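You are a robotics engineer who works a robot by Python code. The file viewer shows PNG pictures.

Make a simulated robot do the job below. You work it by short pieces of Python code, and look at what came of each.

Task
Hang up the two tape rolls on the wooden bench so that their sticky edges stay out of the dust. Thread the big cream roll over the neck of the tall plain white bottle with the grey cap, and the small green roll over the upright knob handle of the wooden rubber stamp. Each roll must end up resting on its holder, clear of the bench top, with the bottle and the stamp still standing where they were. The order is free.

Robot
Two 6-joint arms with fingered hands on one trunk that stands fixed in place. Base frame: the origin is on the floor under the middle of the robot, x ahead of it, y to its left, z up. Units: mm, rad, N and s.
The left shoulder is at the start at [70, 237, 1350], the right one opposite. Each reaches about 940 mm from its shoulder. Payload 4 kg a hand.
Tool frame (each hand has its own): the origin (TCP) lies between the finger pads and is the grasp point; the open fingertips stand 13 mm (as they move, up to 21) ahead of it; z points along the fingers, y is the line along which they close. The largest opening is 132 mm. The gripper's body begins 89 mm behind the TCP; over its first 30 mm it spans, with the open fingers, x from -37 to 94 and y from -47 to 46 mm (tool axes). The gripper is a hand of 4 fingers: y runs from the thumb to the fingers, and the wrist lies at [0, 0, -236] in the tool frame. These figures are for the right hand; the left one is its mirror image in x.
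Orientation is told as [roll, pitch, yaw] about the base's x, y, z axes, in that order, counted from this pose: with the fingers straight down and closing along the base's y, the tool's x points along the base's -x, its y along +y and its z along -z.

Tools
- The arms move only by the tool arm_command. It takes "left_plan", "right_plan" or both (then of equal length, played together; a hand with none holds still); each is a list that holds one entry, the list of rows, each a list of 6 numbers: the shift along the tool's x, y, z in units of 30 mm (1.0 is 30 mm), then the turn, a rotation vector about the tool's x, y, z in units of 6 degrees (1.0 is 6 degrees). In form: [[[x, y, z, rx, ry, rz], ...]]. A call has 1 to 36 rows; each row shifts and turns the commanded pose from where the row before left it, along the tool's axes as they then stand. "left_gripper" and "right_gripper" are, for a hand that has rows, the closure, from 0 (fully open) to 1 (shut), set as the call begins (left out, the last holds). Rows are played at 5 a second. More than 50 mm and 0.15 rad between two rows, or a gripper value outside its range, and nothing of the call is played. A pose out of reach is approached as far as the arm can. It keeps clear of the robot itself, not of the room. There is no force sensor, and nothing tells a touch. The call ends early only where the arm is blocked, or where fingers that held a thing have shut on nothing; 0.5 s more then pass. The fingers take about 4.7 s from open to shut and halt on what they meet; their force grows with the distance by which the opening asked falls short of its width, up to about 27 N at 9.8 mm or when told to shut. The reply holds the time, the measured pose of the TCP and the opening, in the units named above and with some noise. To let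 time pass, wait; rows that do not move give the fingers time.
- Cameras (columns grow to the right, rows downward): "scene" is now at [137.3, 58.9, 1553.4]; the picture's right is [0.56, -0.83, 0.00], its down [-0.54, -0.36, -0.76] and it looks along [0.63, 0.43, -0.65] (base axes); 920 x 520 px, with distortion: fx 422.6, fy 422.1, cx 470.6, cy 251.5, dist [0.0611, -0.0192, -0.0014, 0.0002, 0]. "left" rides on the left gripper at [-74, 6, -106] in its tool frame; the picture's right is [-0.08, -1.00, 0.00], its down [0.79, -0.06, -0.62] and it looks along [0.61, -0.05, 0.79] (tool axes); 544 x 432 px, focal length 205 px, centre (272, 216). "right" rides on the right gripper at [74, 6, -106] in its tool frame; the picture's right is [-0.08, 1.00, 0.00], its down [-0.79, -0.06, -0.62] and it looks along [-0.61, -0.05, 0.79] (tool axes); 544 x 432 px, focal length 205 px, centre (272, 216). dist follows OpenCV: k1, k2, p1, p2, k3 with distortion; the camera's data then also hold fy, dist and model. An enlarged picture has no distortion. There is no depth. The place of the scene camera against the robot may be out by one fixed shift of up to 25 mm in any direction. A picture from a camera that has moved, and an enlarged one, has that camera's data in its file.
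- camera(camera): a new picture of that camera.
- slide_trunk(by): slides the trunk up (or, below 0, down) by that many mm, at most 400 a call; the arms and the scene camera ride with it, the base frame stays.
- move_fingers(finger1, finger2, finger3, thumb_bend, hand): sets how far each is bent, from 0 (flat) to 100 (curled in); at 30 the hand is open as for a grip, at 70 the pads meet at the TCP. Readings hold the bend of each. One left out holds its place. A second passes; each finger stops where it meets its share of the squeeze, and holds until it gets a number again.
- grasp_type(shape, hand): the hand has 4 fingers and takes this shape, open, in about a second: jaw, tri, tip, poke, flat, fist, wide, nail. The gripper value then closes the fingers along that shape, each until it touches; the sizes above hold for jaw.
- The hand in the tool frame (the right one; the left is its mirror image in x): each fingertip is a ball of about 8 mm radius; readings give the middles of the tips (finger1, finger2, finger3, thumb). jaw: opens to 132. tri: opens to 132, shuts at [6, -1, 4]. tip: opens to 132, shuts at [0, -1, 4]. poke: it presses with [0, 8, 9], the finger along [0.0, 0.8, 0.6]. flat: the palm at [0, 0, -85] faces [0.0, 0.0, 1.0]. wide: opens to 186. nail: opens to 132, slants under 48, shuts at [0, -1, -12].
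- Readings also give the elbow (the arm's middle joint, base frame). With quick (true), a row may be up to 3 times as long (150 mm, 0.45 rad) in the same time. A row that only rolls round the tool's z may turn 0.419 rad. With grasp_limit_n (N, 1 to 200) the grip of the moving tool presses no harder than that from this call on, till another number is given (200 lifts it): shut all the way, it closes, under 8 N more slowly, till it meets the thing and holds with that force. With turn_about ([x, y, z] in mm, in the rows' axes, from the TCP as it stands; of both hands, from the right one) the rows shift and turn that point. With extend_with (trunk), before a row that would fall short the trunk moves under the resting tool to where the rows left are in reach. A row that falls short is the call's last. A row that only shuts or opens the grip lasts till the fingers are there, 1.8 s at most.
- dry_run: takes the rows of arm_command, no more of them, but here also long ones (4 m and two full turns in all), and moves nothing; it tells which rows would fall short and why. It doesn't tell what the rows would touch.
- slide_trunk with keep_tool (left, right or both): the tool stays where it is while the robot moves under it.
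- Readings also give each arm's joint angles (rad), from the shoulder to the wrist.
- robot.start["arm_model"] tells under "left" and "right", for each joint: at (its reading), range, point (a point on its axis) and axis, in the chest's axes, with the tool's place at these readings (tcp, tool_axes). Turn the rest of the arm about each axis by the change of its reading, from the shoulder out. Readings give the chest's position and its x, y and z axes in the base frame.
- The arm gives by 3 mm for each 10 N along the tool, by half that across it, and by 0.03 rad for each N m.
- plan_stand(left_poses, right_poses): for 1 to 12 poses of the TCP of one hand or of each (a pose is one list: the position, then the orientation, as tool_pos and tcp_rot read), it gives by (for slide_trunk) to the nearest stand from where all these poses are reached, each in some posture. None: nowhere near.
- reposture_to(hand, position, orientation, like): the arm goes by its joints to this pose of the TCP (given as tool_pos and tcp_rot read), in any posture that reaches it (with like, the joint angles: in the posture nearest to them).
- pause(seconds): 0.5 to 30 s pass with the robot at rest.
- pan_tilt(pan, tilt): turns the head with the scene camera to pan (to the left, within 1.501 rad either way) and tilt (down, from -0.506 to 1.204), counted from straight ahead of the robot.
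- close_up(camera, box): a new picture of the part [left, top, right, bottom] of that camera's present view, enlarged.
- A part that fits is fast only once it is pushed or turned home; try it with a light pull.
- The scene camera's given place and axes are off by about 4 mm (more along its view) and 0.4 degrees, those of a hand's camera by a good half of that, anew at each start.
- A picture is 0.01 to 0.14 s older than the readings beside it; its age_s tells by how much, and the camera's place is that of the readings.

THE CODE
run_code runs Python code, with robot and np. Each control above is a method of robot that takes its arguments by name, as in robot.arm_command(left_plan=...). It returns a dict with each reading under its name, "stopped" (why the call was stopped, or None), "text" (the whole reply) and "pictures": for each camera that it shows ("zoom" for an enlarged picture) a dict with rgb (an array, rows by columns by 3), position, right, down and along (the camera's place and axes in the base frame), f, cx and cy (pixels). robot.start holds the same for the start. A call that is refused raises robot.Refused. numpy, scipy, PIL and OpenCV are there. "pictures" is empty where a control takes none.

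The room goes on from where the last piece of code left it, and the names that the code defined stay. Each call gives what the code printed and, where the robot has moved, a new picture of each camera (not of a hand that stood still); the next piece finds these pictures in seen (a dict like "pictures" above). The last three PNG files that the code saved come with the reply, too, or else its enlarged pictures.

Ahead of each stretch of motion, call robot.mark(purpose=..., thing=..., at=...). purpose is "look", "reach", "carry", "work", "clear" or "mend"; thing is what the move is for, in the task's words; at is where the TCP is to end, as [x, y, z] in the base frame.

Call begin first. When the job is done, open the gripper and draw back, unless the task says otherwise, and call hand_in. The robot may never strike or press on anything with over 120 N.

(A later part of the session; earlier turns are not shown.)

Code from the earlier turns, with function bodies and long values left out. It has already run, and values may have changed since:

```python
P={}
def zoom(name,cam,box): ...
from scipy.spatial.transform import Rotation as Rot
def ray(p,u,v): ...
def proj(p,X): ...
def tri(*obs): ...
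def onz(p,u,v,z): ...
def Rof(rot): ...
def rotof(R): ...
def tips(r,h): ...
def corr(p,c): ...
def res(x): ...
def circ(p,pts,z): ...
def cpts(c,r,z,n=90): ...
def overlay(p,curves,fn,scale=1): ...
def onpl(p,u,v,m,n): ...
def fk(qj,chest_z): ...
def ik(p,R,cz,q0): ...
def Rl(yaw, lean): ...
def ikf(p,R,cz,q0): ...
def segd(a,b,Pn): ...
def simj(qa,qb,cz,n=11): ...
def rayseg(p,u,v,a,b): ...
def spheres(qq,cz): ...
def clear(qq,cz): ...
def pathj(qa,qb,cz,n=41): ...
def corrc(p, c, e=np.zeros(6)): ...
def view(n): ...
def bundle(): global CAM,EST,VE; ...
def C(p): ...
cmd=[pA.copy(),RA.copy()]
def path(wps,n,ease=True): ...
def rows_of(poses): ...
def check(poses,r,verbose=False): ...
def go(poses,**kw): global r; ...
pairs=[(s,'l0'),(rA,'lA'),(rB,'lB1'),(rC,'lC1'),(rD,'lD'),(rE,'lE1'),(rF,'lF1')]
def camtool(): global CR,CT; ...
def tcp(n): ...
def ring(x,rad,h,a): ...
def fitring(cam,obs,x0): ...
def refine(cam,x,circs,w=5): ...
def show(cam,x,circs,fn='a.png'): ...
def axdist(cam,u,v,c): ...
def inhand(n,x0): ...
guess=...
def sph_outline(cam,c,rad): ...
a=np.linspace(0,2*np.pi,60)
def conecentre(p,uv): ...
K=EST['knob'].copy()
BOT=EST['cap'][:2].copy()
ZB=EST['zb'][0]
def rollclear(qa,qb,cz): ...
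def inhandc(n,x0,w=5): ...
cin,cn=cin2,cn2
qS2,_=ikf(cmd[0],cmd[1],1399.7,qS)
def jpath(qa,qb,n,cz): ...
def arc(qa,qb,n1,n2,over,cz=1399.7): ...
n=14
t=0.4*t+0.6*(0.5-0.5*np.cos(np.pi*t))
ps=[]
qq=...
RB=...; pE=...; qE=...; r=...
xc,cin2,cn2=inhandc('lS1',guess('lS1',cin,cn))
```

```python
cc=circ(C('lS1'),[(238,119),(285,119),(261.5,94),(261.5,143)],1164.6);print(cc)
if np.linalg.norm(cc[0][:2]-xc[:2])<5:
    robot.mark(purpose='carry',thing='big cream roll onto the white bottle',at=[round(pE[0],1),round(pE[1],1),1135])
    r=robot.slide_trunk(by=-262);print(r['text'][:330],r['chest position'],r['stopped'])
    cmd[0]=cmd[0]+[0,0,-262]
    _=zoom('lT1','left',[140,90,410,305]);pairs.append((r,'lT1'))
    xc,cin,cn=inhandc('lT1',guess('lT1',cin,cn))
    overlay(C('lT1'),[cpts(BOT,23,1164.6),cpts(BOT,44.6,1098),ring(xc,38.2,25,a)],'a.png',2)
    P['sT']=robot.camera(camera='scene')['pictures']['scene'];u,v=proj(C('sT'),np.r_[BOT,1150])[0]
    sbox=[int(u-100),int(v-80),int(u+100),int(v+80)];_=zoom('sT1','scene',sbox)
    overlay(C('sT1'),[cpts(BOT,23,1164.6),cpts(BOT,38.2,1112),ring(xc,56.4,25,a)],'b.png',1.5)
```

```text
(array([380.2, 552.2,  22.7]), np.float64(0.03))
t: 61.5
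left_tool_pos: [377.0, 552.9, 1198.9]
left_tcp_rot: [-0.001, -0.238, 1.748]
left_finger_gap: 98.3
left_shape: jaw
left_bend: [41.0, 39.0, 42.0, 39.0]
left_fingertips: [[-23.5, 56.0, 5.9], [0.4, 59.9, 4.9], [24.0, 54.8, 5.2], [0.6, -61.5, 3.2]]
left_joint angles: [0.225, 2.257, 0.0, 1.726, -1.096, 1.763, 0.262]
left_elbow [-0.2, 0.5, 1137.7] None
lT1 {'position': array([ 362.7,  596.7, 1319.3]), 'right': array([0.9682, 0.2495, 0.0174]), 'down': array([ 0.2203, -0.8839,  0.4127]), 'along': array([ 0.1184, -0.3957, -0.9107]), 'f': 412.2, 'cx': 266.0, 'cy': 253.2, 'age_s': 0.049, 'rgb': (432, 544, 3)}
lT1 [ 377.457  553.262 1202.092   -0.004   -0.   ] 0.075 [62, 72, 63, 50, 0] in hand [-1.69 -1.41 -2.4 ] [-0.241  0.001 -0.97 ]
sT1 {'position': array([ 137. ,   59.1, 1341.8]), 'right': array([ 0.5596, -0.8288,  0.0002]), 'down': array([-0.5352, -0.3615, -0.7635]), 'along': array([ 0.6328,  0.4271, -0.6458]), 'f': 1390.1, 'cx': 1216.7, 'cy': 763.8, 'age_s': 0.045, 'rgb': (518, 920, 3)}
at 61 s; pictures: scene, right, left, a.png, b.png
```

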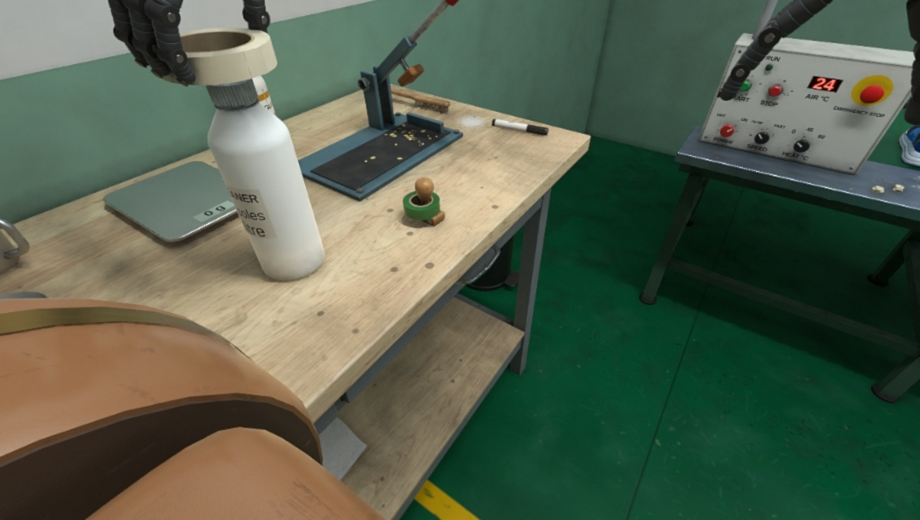

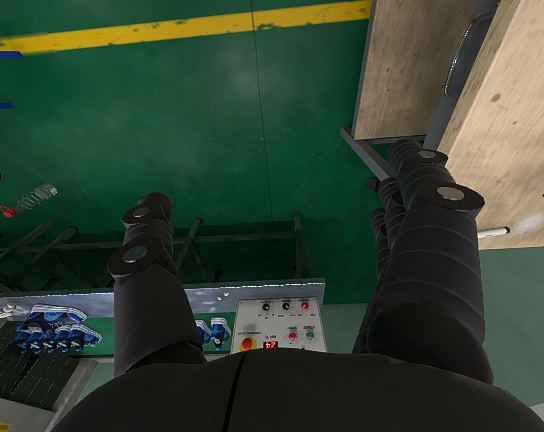

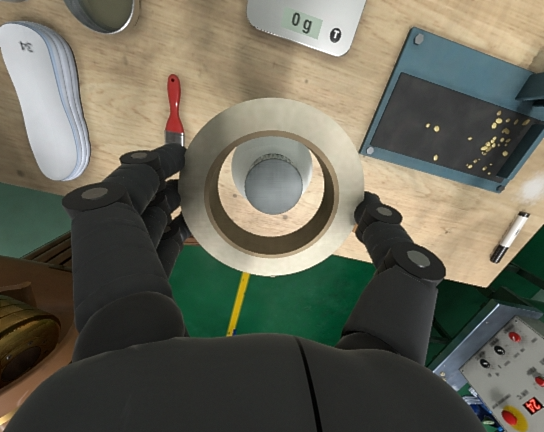

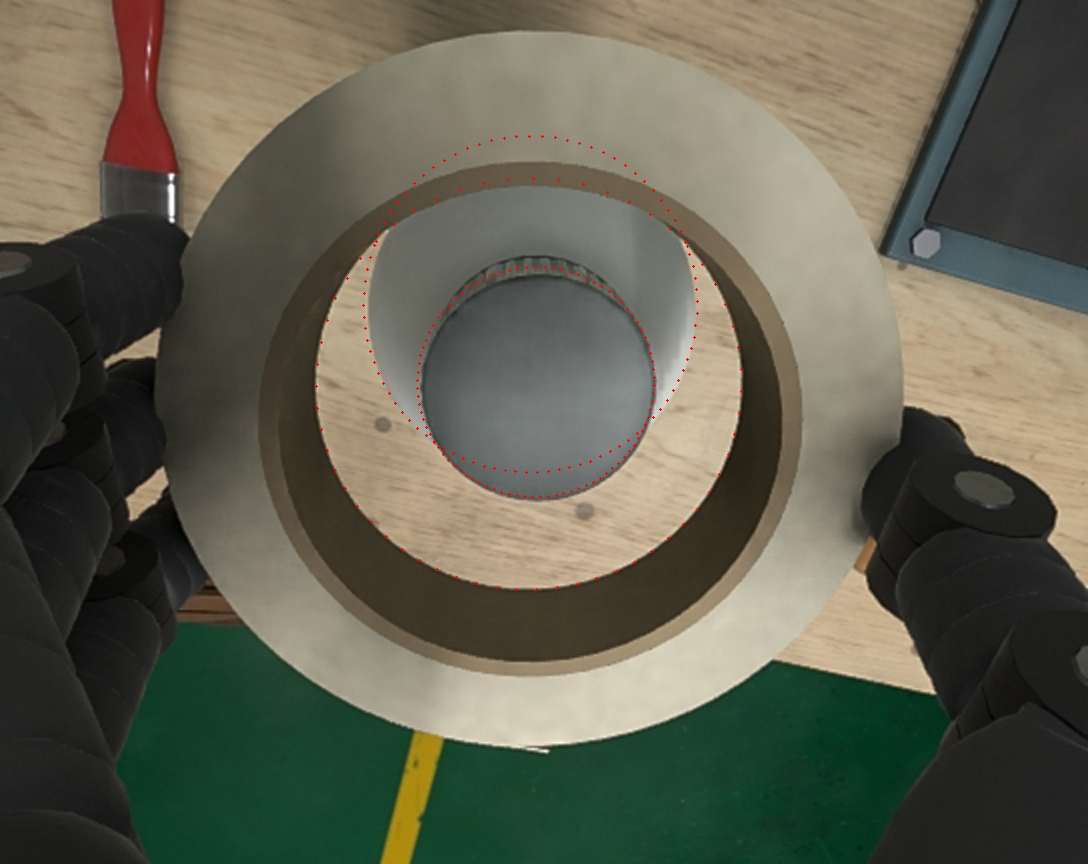

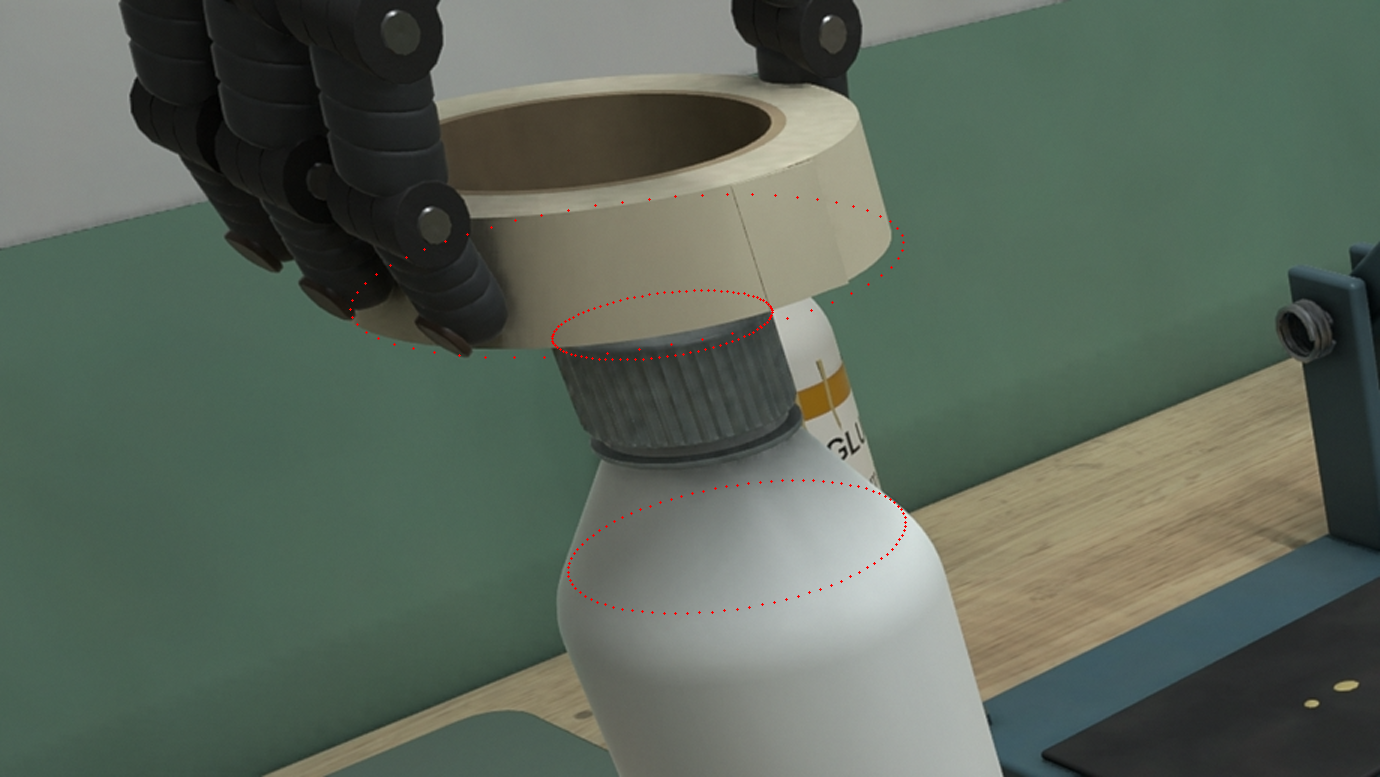

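```python
p1=cmd[0]+[1.8,-1.0,0]
ps=path([(p1+[0,0,-25],RB),(p1+[0,0,-65],RB)],11);check(ps,r)
if 'every row is in reach' in robot.dry_run(left_plan=[rows_of(ps).tolist()])['text']:
    go(ps)
    _=zoom('lU1','left',[140,90,410,305]);pairs.append((r,'lU1'))
    xc,cin,cn=inhandc('lU1',guess('lU1',cin,cn))
    overlay(C('lU1'),[cpts(BOT,23,1164.6),cpts(BOT,38.2,1112)],'a.png',2)
    _=zoom('sU1','scene',sbox)
    overlay(C('sU1'),[cpts(BOT,23,1164.6),cpts(BOT,56.4,1112),cpts(BOT,56.4,1137)],'b.png',1.5)
```

```text
min [  0.223   2.042   1.734  -1.268   1.754   0.267   0.     24.    348.   ] 
max [  0.268   2.25    1.861  -1.1     1.796   0.396   0.     86.    355.   ] 
step 8.2 0.0
every row is in reach
left fingertips at the last pose, as now bent (base frame): [[320.0, 564.0, 1134.0], [321.0, 542.0, 1128.0], [329.0, 520.0, 1123.0], [440.0, 562.0, 1130.0]]
stopped None t 64.0 pos [381.0, 550.4, 1134.2] err [ 1.5 -0.3  1.2] [0.0023 0.0024 0.0021]
gap 98.3 [41.0, 39.0, 42.0, 39.0] [[-23.5, 56.0, 5.9], [0.4, 59.9, 4.9], [24.0, 54.8, 5.2], [0.6, -61.5, 3.2]] [0.264, 2.049, 0.0, 1.859, -1.265, 1.792, 0.396] [0.1, 0.7, 1137.7]
lU1 {'position': array([ 366.8,  595.8, 1252.4]), 'right': array([0.968 , 0.2506, 0.0164]), 'down': array([ 0.2215, -0.8827,  0.4145]), 'along': array([ 0.1184, -0.3975, -0.9099]), 'f': 412.2, 'cx': 266.0, 'cy': 253.2, 'age_s': 0.055, 'rgb': (432, 544, 3)}
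lU1 [ 381.605  552.147 1135.274   -0.009    0.004] 0.072 [61, 62, 55, 23, 0] in hand [-1.7  -1.46 -2.39] [-0.243 -0.004 -0.97 ]
sU1 {'position': array([ 137.5,   59.3, 1341.7]), 'right': array([ 0.5596, -0.8288,  0.0002]), 'down': array([-0.5355, -0.3617, -0.7632]), 'along': array([ 0.6326,  0.427 , -0.6462]), 'f': 1390.1, 'cx': 1216.7, 'cy': 763.8, 'age_s': 0.051, 'rgb': (518, 920, 3)}
at 64 s; pictures: scene, left, a.png, b.png
```

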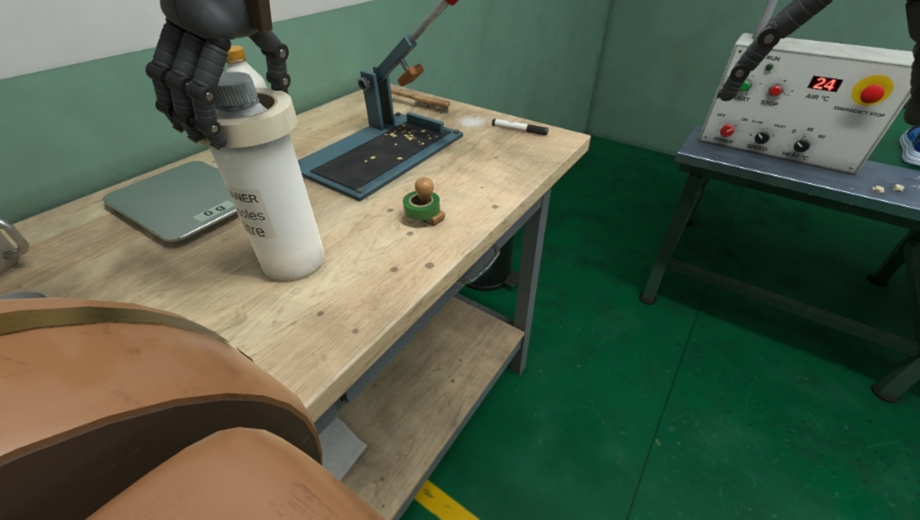

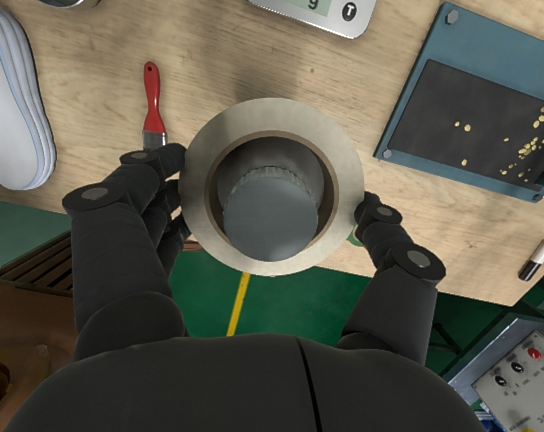

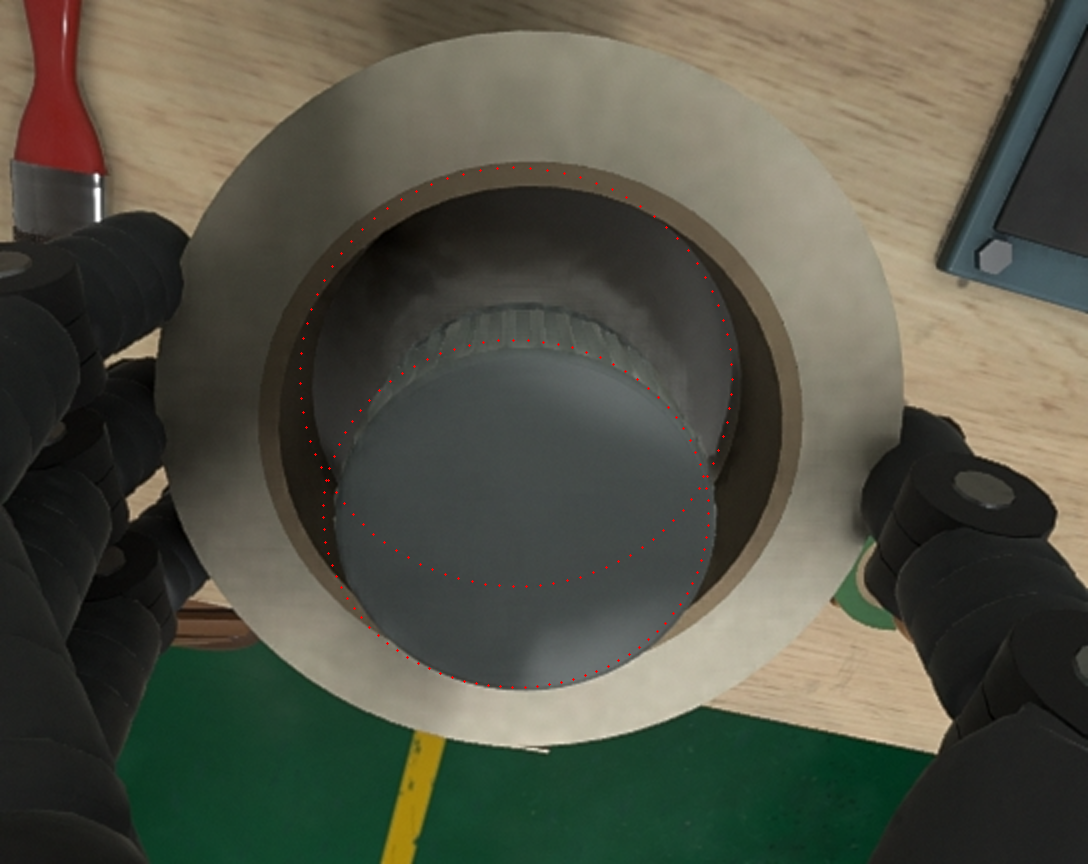

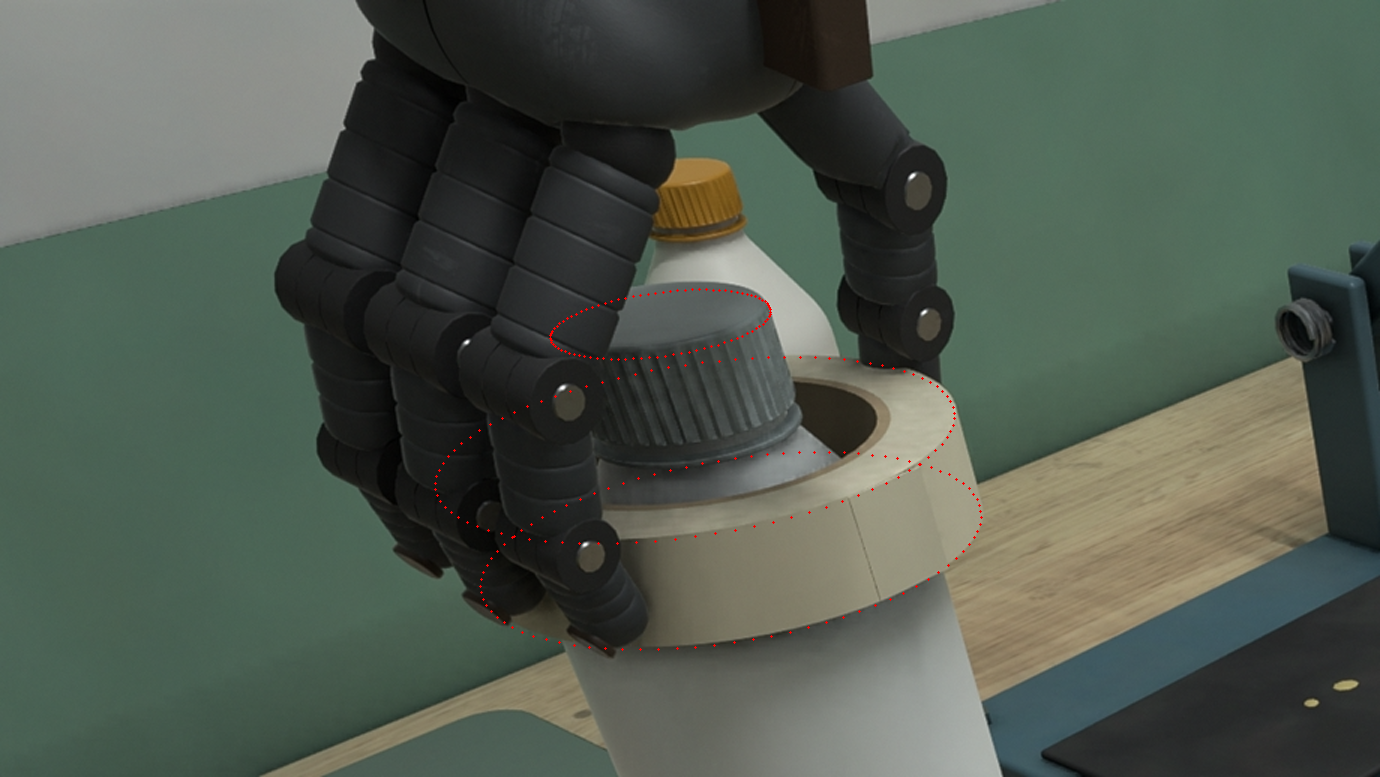

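```python
pF=np.array([372,470,1275.])
robot.mark(purpose='clear',thing='big cream roll on the white bottle',at=pF.tolist())
go([(cmd[0].copy(),RB)]*2,left_gripper=0.0)
_=zoom('lV1','left',[140,90,410,305])
xc,_,_=inhandc('lV1',xc,8)
_=zoom('sV1','scene',sbox)
overlay(C('sV1'),[cpts(BOT,23,1164.6),cpts(BOT,56.4,1112),cpts(BOT,56.4,1137)],'b.png',1.2)
ps=path([(cmd[0]+[0,-2,55],RB),(pF,RB)],11);check(ps,r,True)
```

```text
stopped None t 65.6 pos [380.1, 551.1, 1132.4] err [ 0.6  0.4 -0.6] [0.0011 0.0032 0.0044]
gap 131.7 [30.0, 30.0, 30.0, 30.0] [[-23.3, 73.5, 5.1], [0.1, 73.9, 5.9], [22.9, 73.6, 4.8], [-0.3, -76.6, 3.1]] [0.264, 2.049, 0.0, 1.859, -1.264, 1.792, 0.396] [0.1, 0.4, 1137.7]
lV1 {'position': array([ 364.6,  596. , 1252.5]), 'right': array([0.9678, 0.2511, 0.0172]), 'down': array([ 0.222 , -0.8837,  0.4121]), 'along': array([ 0.1187, -0.395 , -0.9109]), 'f': 412.2, 'cx': 266.0, 'cy': 253.2, 'age_s': 0.048, 'rgb': (432, 544, 3)}
lV1 [ 379.629  552.989 1135.366    0.023   -0.041] 0.15 [43, 36, 42, 1, 0] in hand [-2.   -1.71 -2.43] [-0.223  0.045 -0.974]
sV1 {'position': array([ 137.4,   59. , 1341.7]), 'right': array([ 0.5595, -0.8288,  0.    ]), 'down': array([-0.5354, -0.3615, -0.7633]), 'along': array([ 0.6326,  0.4271, -0.646 ]), 'f': 1390.1, 'cx': 1216.7, 'cy': 763.8, 'age_s': 0.044, 'rgb': (518, 920, 3)}
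[ 379.  551. 1141.] [  0.26   2.07   1.85  -1.24   1.78   0.38   0.    32.   349.  ]
[ 379.  550. 1153.] [  0.25   2.12   1.82  -1.2    1.77   0.36   0.    44.   349.  ]
[ 379.  550. 1169.] [  0.24   2.18   1.79  -1.16   1.76   0.32   0.    60.   351.  ]
[ 379.  549. 1187.] [  0.22   2.24   1.75  -1.11   1.75   0.29   0.    78.   352.  ]
[ 379.  545. 1205.] [  0.21   2.3    1.72  -1.06   1.74   0.26   0.    96.   354.  ]
[ 378.  535. 1223.] [  0.2    2.36   1.7   -1.     1.74   0.23   0.   115.   357.  ]
[ 377.  521. 1239.] [  0.19   2.43   1.69  -0.94   1.73   0.22   0.   133.   360.  ]
[ 375.  505. 1253.] [  0.19   2.49   1.68  -0.88   1.72   0.21   0.   150.   364.  ]
[ 374.  490. 1264.] [  0.19   2.54   1.68  -0.82   1.72   0.21   0.   164.   368.  ]
[ 373.  478. 1271.] [  0.19   2.58   1.68  -0.78   1.71   0.21   0.   175.   371.  ]
[ 372.  470. 1275.] [  0.19   2.61   1.68  -0.76   1.71   0.2    0.   182.   374.  ]
min [  0.185   2.073   1.68   -1.243   1.711   0.204   0.     32.    349.   ] 
max [  0.261   2.61    1.847  -0.757   1.785   0.381   0.    182.    374.   ] 
step 21.5 0.0
left hand would fall short: row 10, 11 (row 10: joint 2 at its end (1 is at the shoulder); short by 8.0 mm and 0.0 rad; the last pose is in reach with the trunk moved by 50.0 mm; with extend_with the robot looks for a place from which the rows are in reach)
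left fingertips at the last pose, as now bent (base frame): [[295.0, 480.0, 1276.0], [299.0, 458.0, 1270.0], [303.0, 436.0, 1265.0], [447.0, 484.0, 1272.0]]
at 66 s; pictures: scene, left, b.png
```

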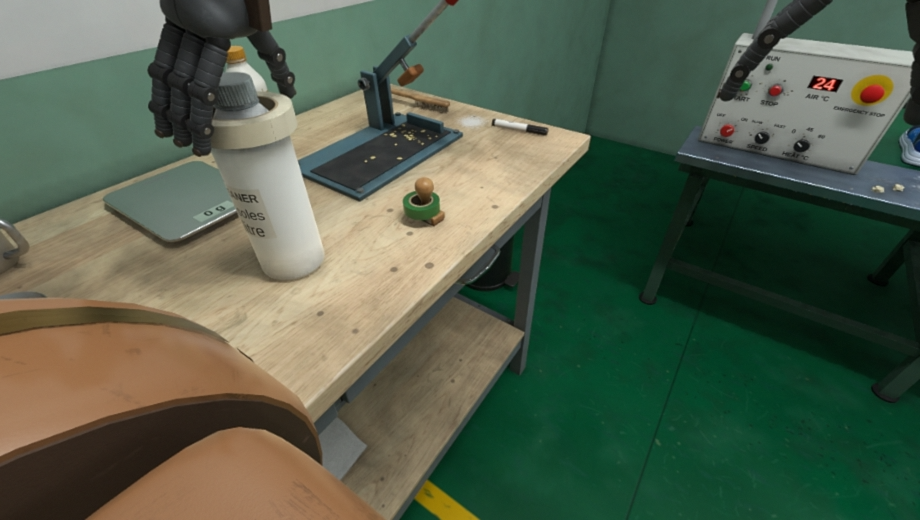

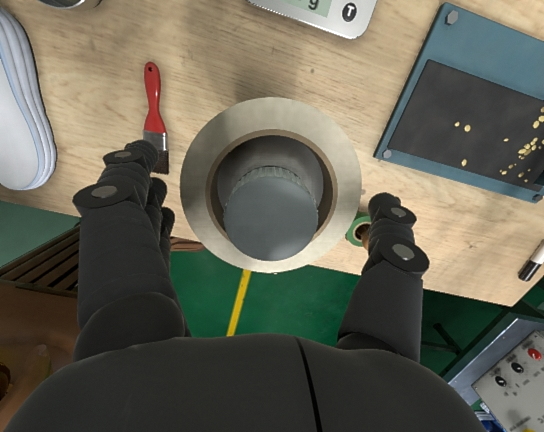

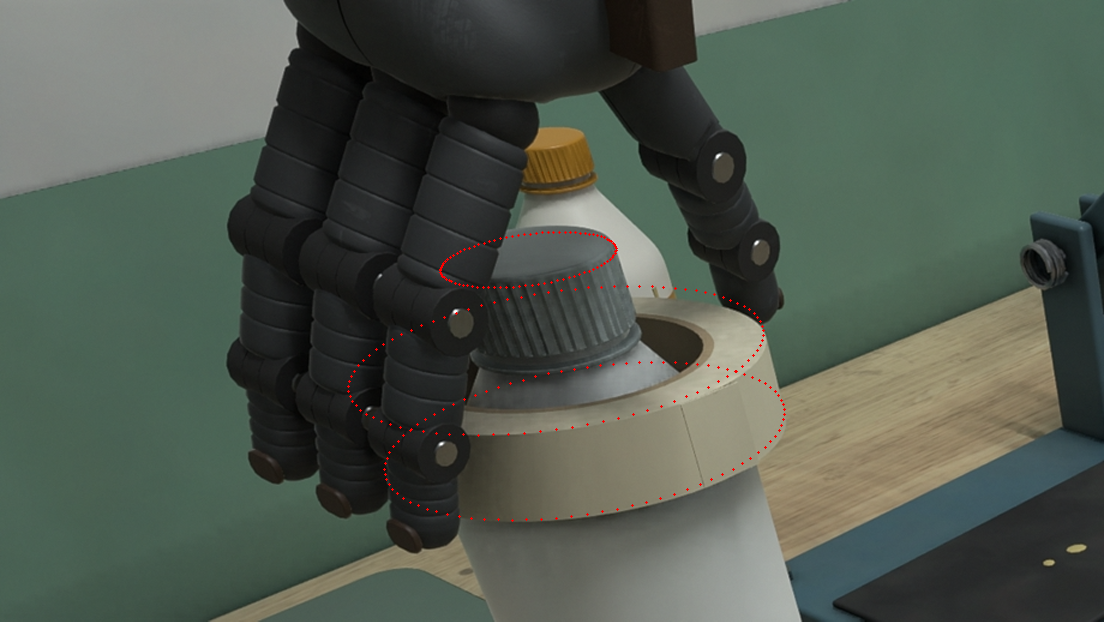

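```python
pF=np.array([379,532,1305.])
ps=path([(cmd[0]+[0,-1,60],RB),(pF,RB)],10);check(ps,r)
if 'every row is in reach' in robot.dry_run(left_plan=[rows_of(ps).tolist()])['text']:
    robot.mark(purpose='clear',thing='big cream roll on the white bottle',at=pF.tolist())
    go(ps)
    _=zoom('sW1','scene',[150,50,480,300]);_=zoom('sW2','scene',[385,165,465,240])
    overlay(C('sW1'),[cpts(BOT,23,1164.6),cpts(BOT,44,ZB+4)],'a.png',1)
    overlay(C('sW2'),[sph_outline(C('sW2'),K,15.65)],'b.png',1)
```

```text
min [  0.13    2.075   1.463  -1.242   1.748   0.057   0.     32.    349.   ] 
max [  0.26    2.543   1.846  -0.852   1.809   0.379   0.    197.    377.   ] 
step 23.9 0.0
every row is in reach
left fingertips at the last pose, as now bent (base frame): [[302.0, 542.0, 1306.0], [306.0, 520.0, 1300.0], [310.0, 498.0, 1295.0], [454.0, 546.0, 1302.0]]
stopped None t 68.1 pos [378.8, 530.8, 1305.6] err [-0.2 -1.2  0.6] [0.0013 0.0022 0.0031]
gap 131.8 [30.0, 30.0, 30.0, 30.0] [[-23.3, 73.5, 5.1], [0.1, 73.9, 5.9], [22.9, 73.6, 4.8], [-0.3, -76.6, 3.1]] [0.131, 2.548, 0.0, 1.463, -0.85, 1.813, 0.059] [0.1, 0.4, 1137.7]
sW1 {'position': array([ 137.5,   59. , 1341.7]), 'right': array([ 0.5596, -0.8288, -0.0001]), 'down': array([-0.5355, -0.3615, -0.7633]), 'along': array([ 0.6326,  0.4271, -0.6461]), 'f': 883.9, 'cx': 776.4, 'cy': 415.8, 'age_s': 0.033, 'rgb': (518, 920, 3)}
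sW2 {'position': array([ 137.5,   59. , 1341.7]), 'right': array([ 0.5596, -0.8288, -0.0001]), 'down': array([-0.5355, -0.3615, -0.7633]), 'along': array([ 0.6326,  0.4271, -0.6461]), 'f': 2919.4, 'cx': 773.9, 'cy': 596.3, 'age_s': 0.033, 'rgb': (518, 920, 3)}
at 68 s; pictures: scene, left, a.png, b.png
```

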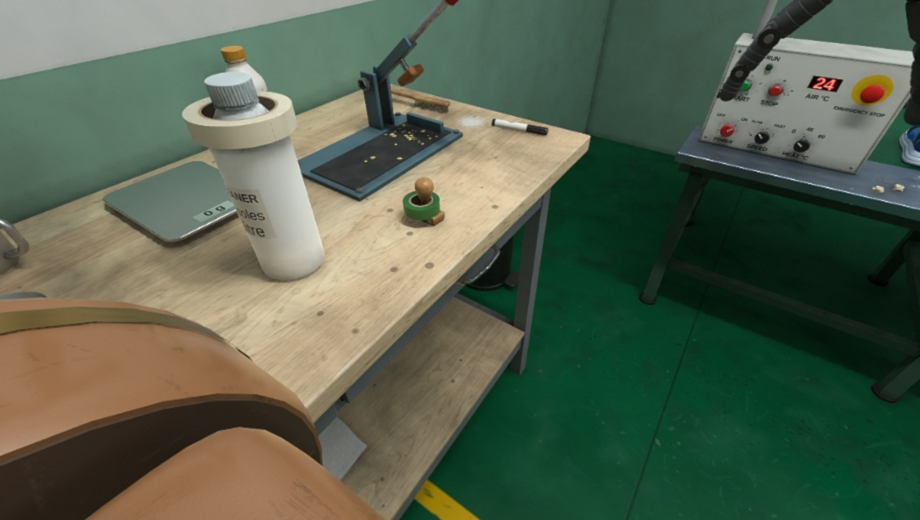

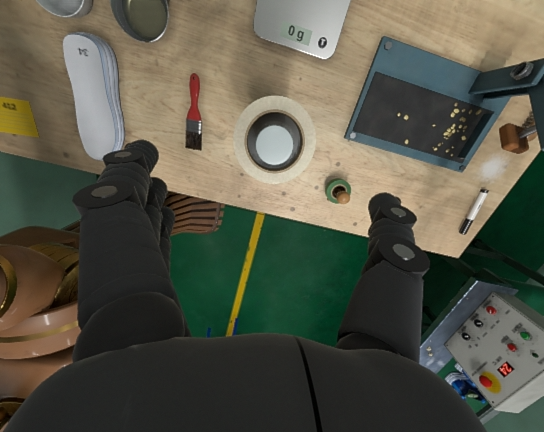

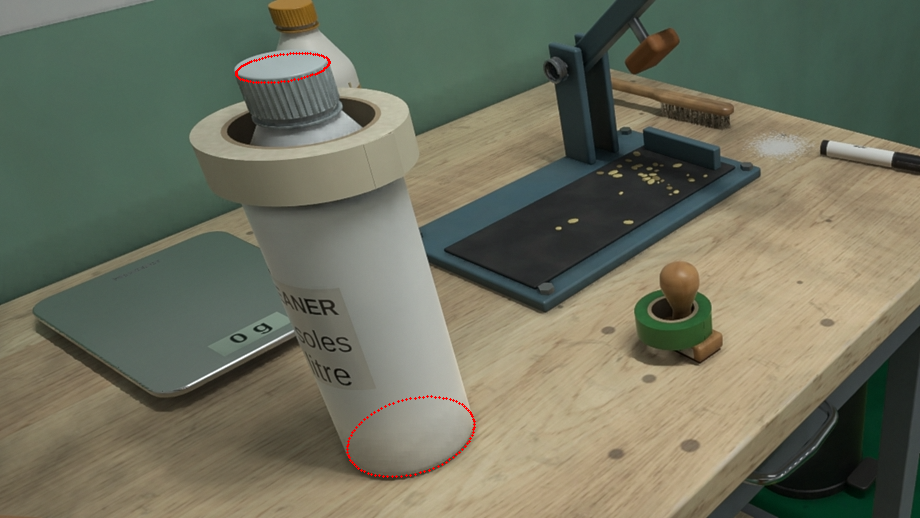

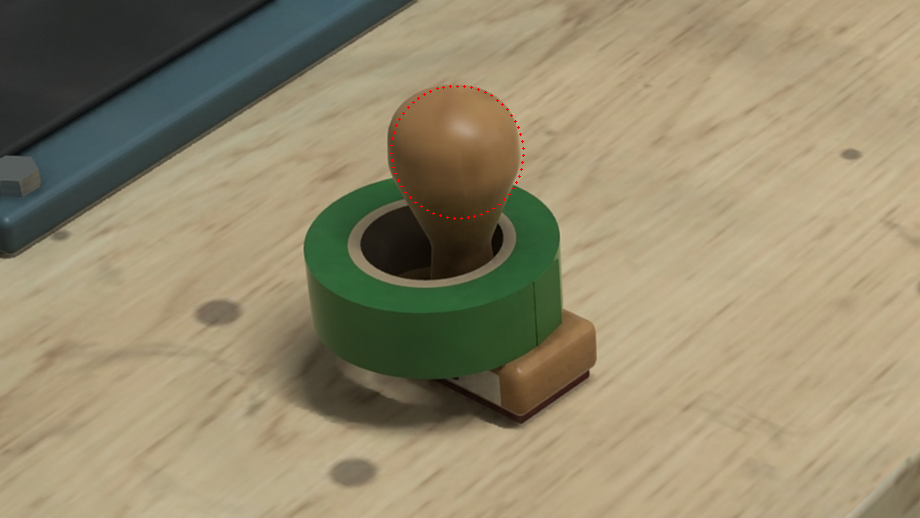

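Request:
hand_in()

```text
Handed in.
```

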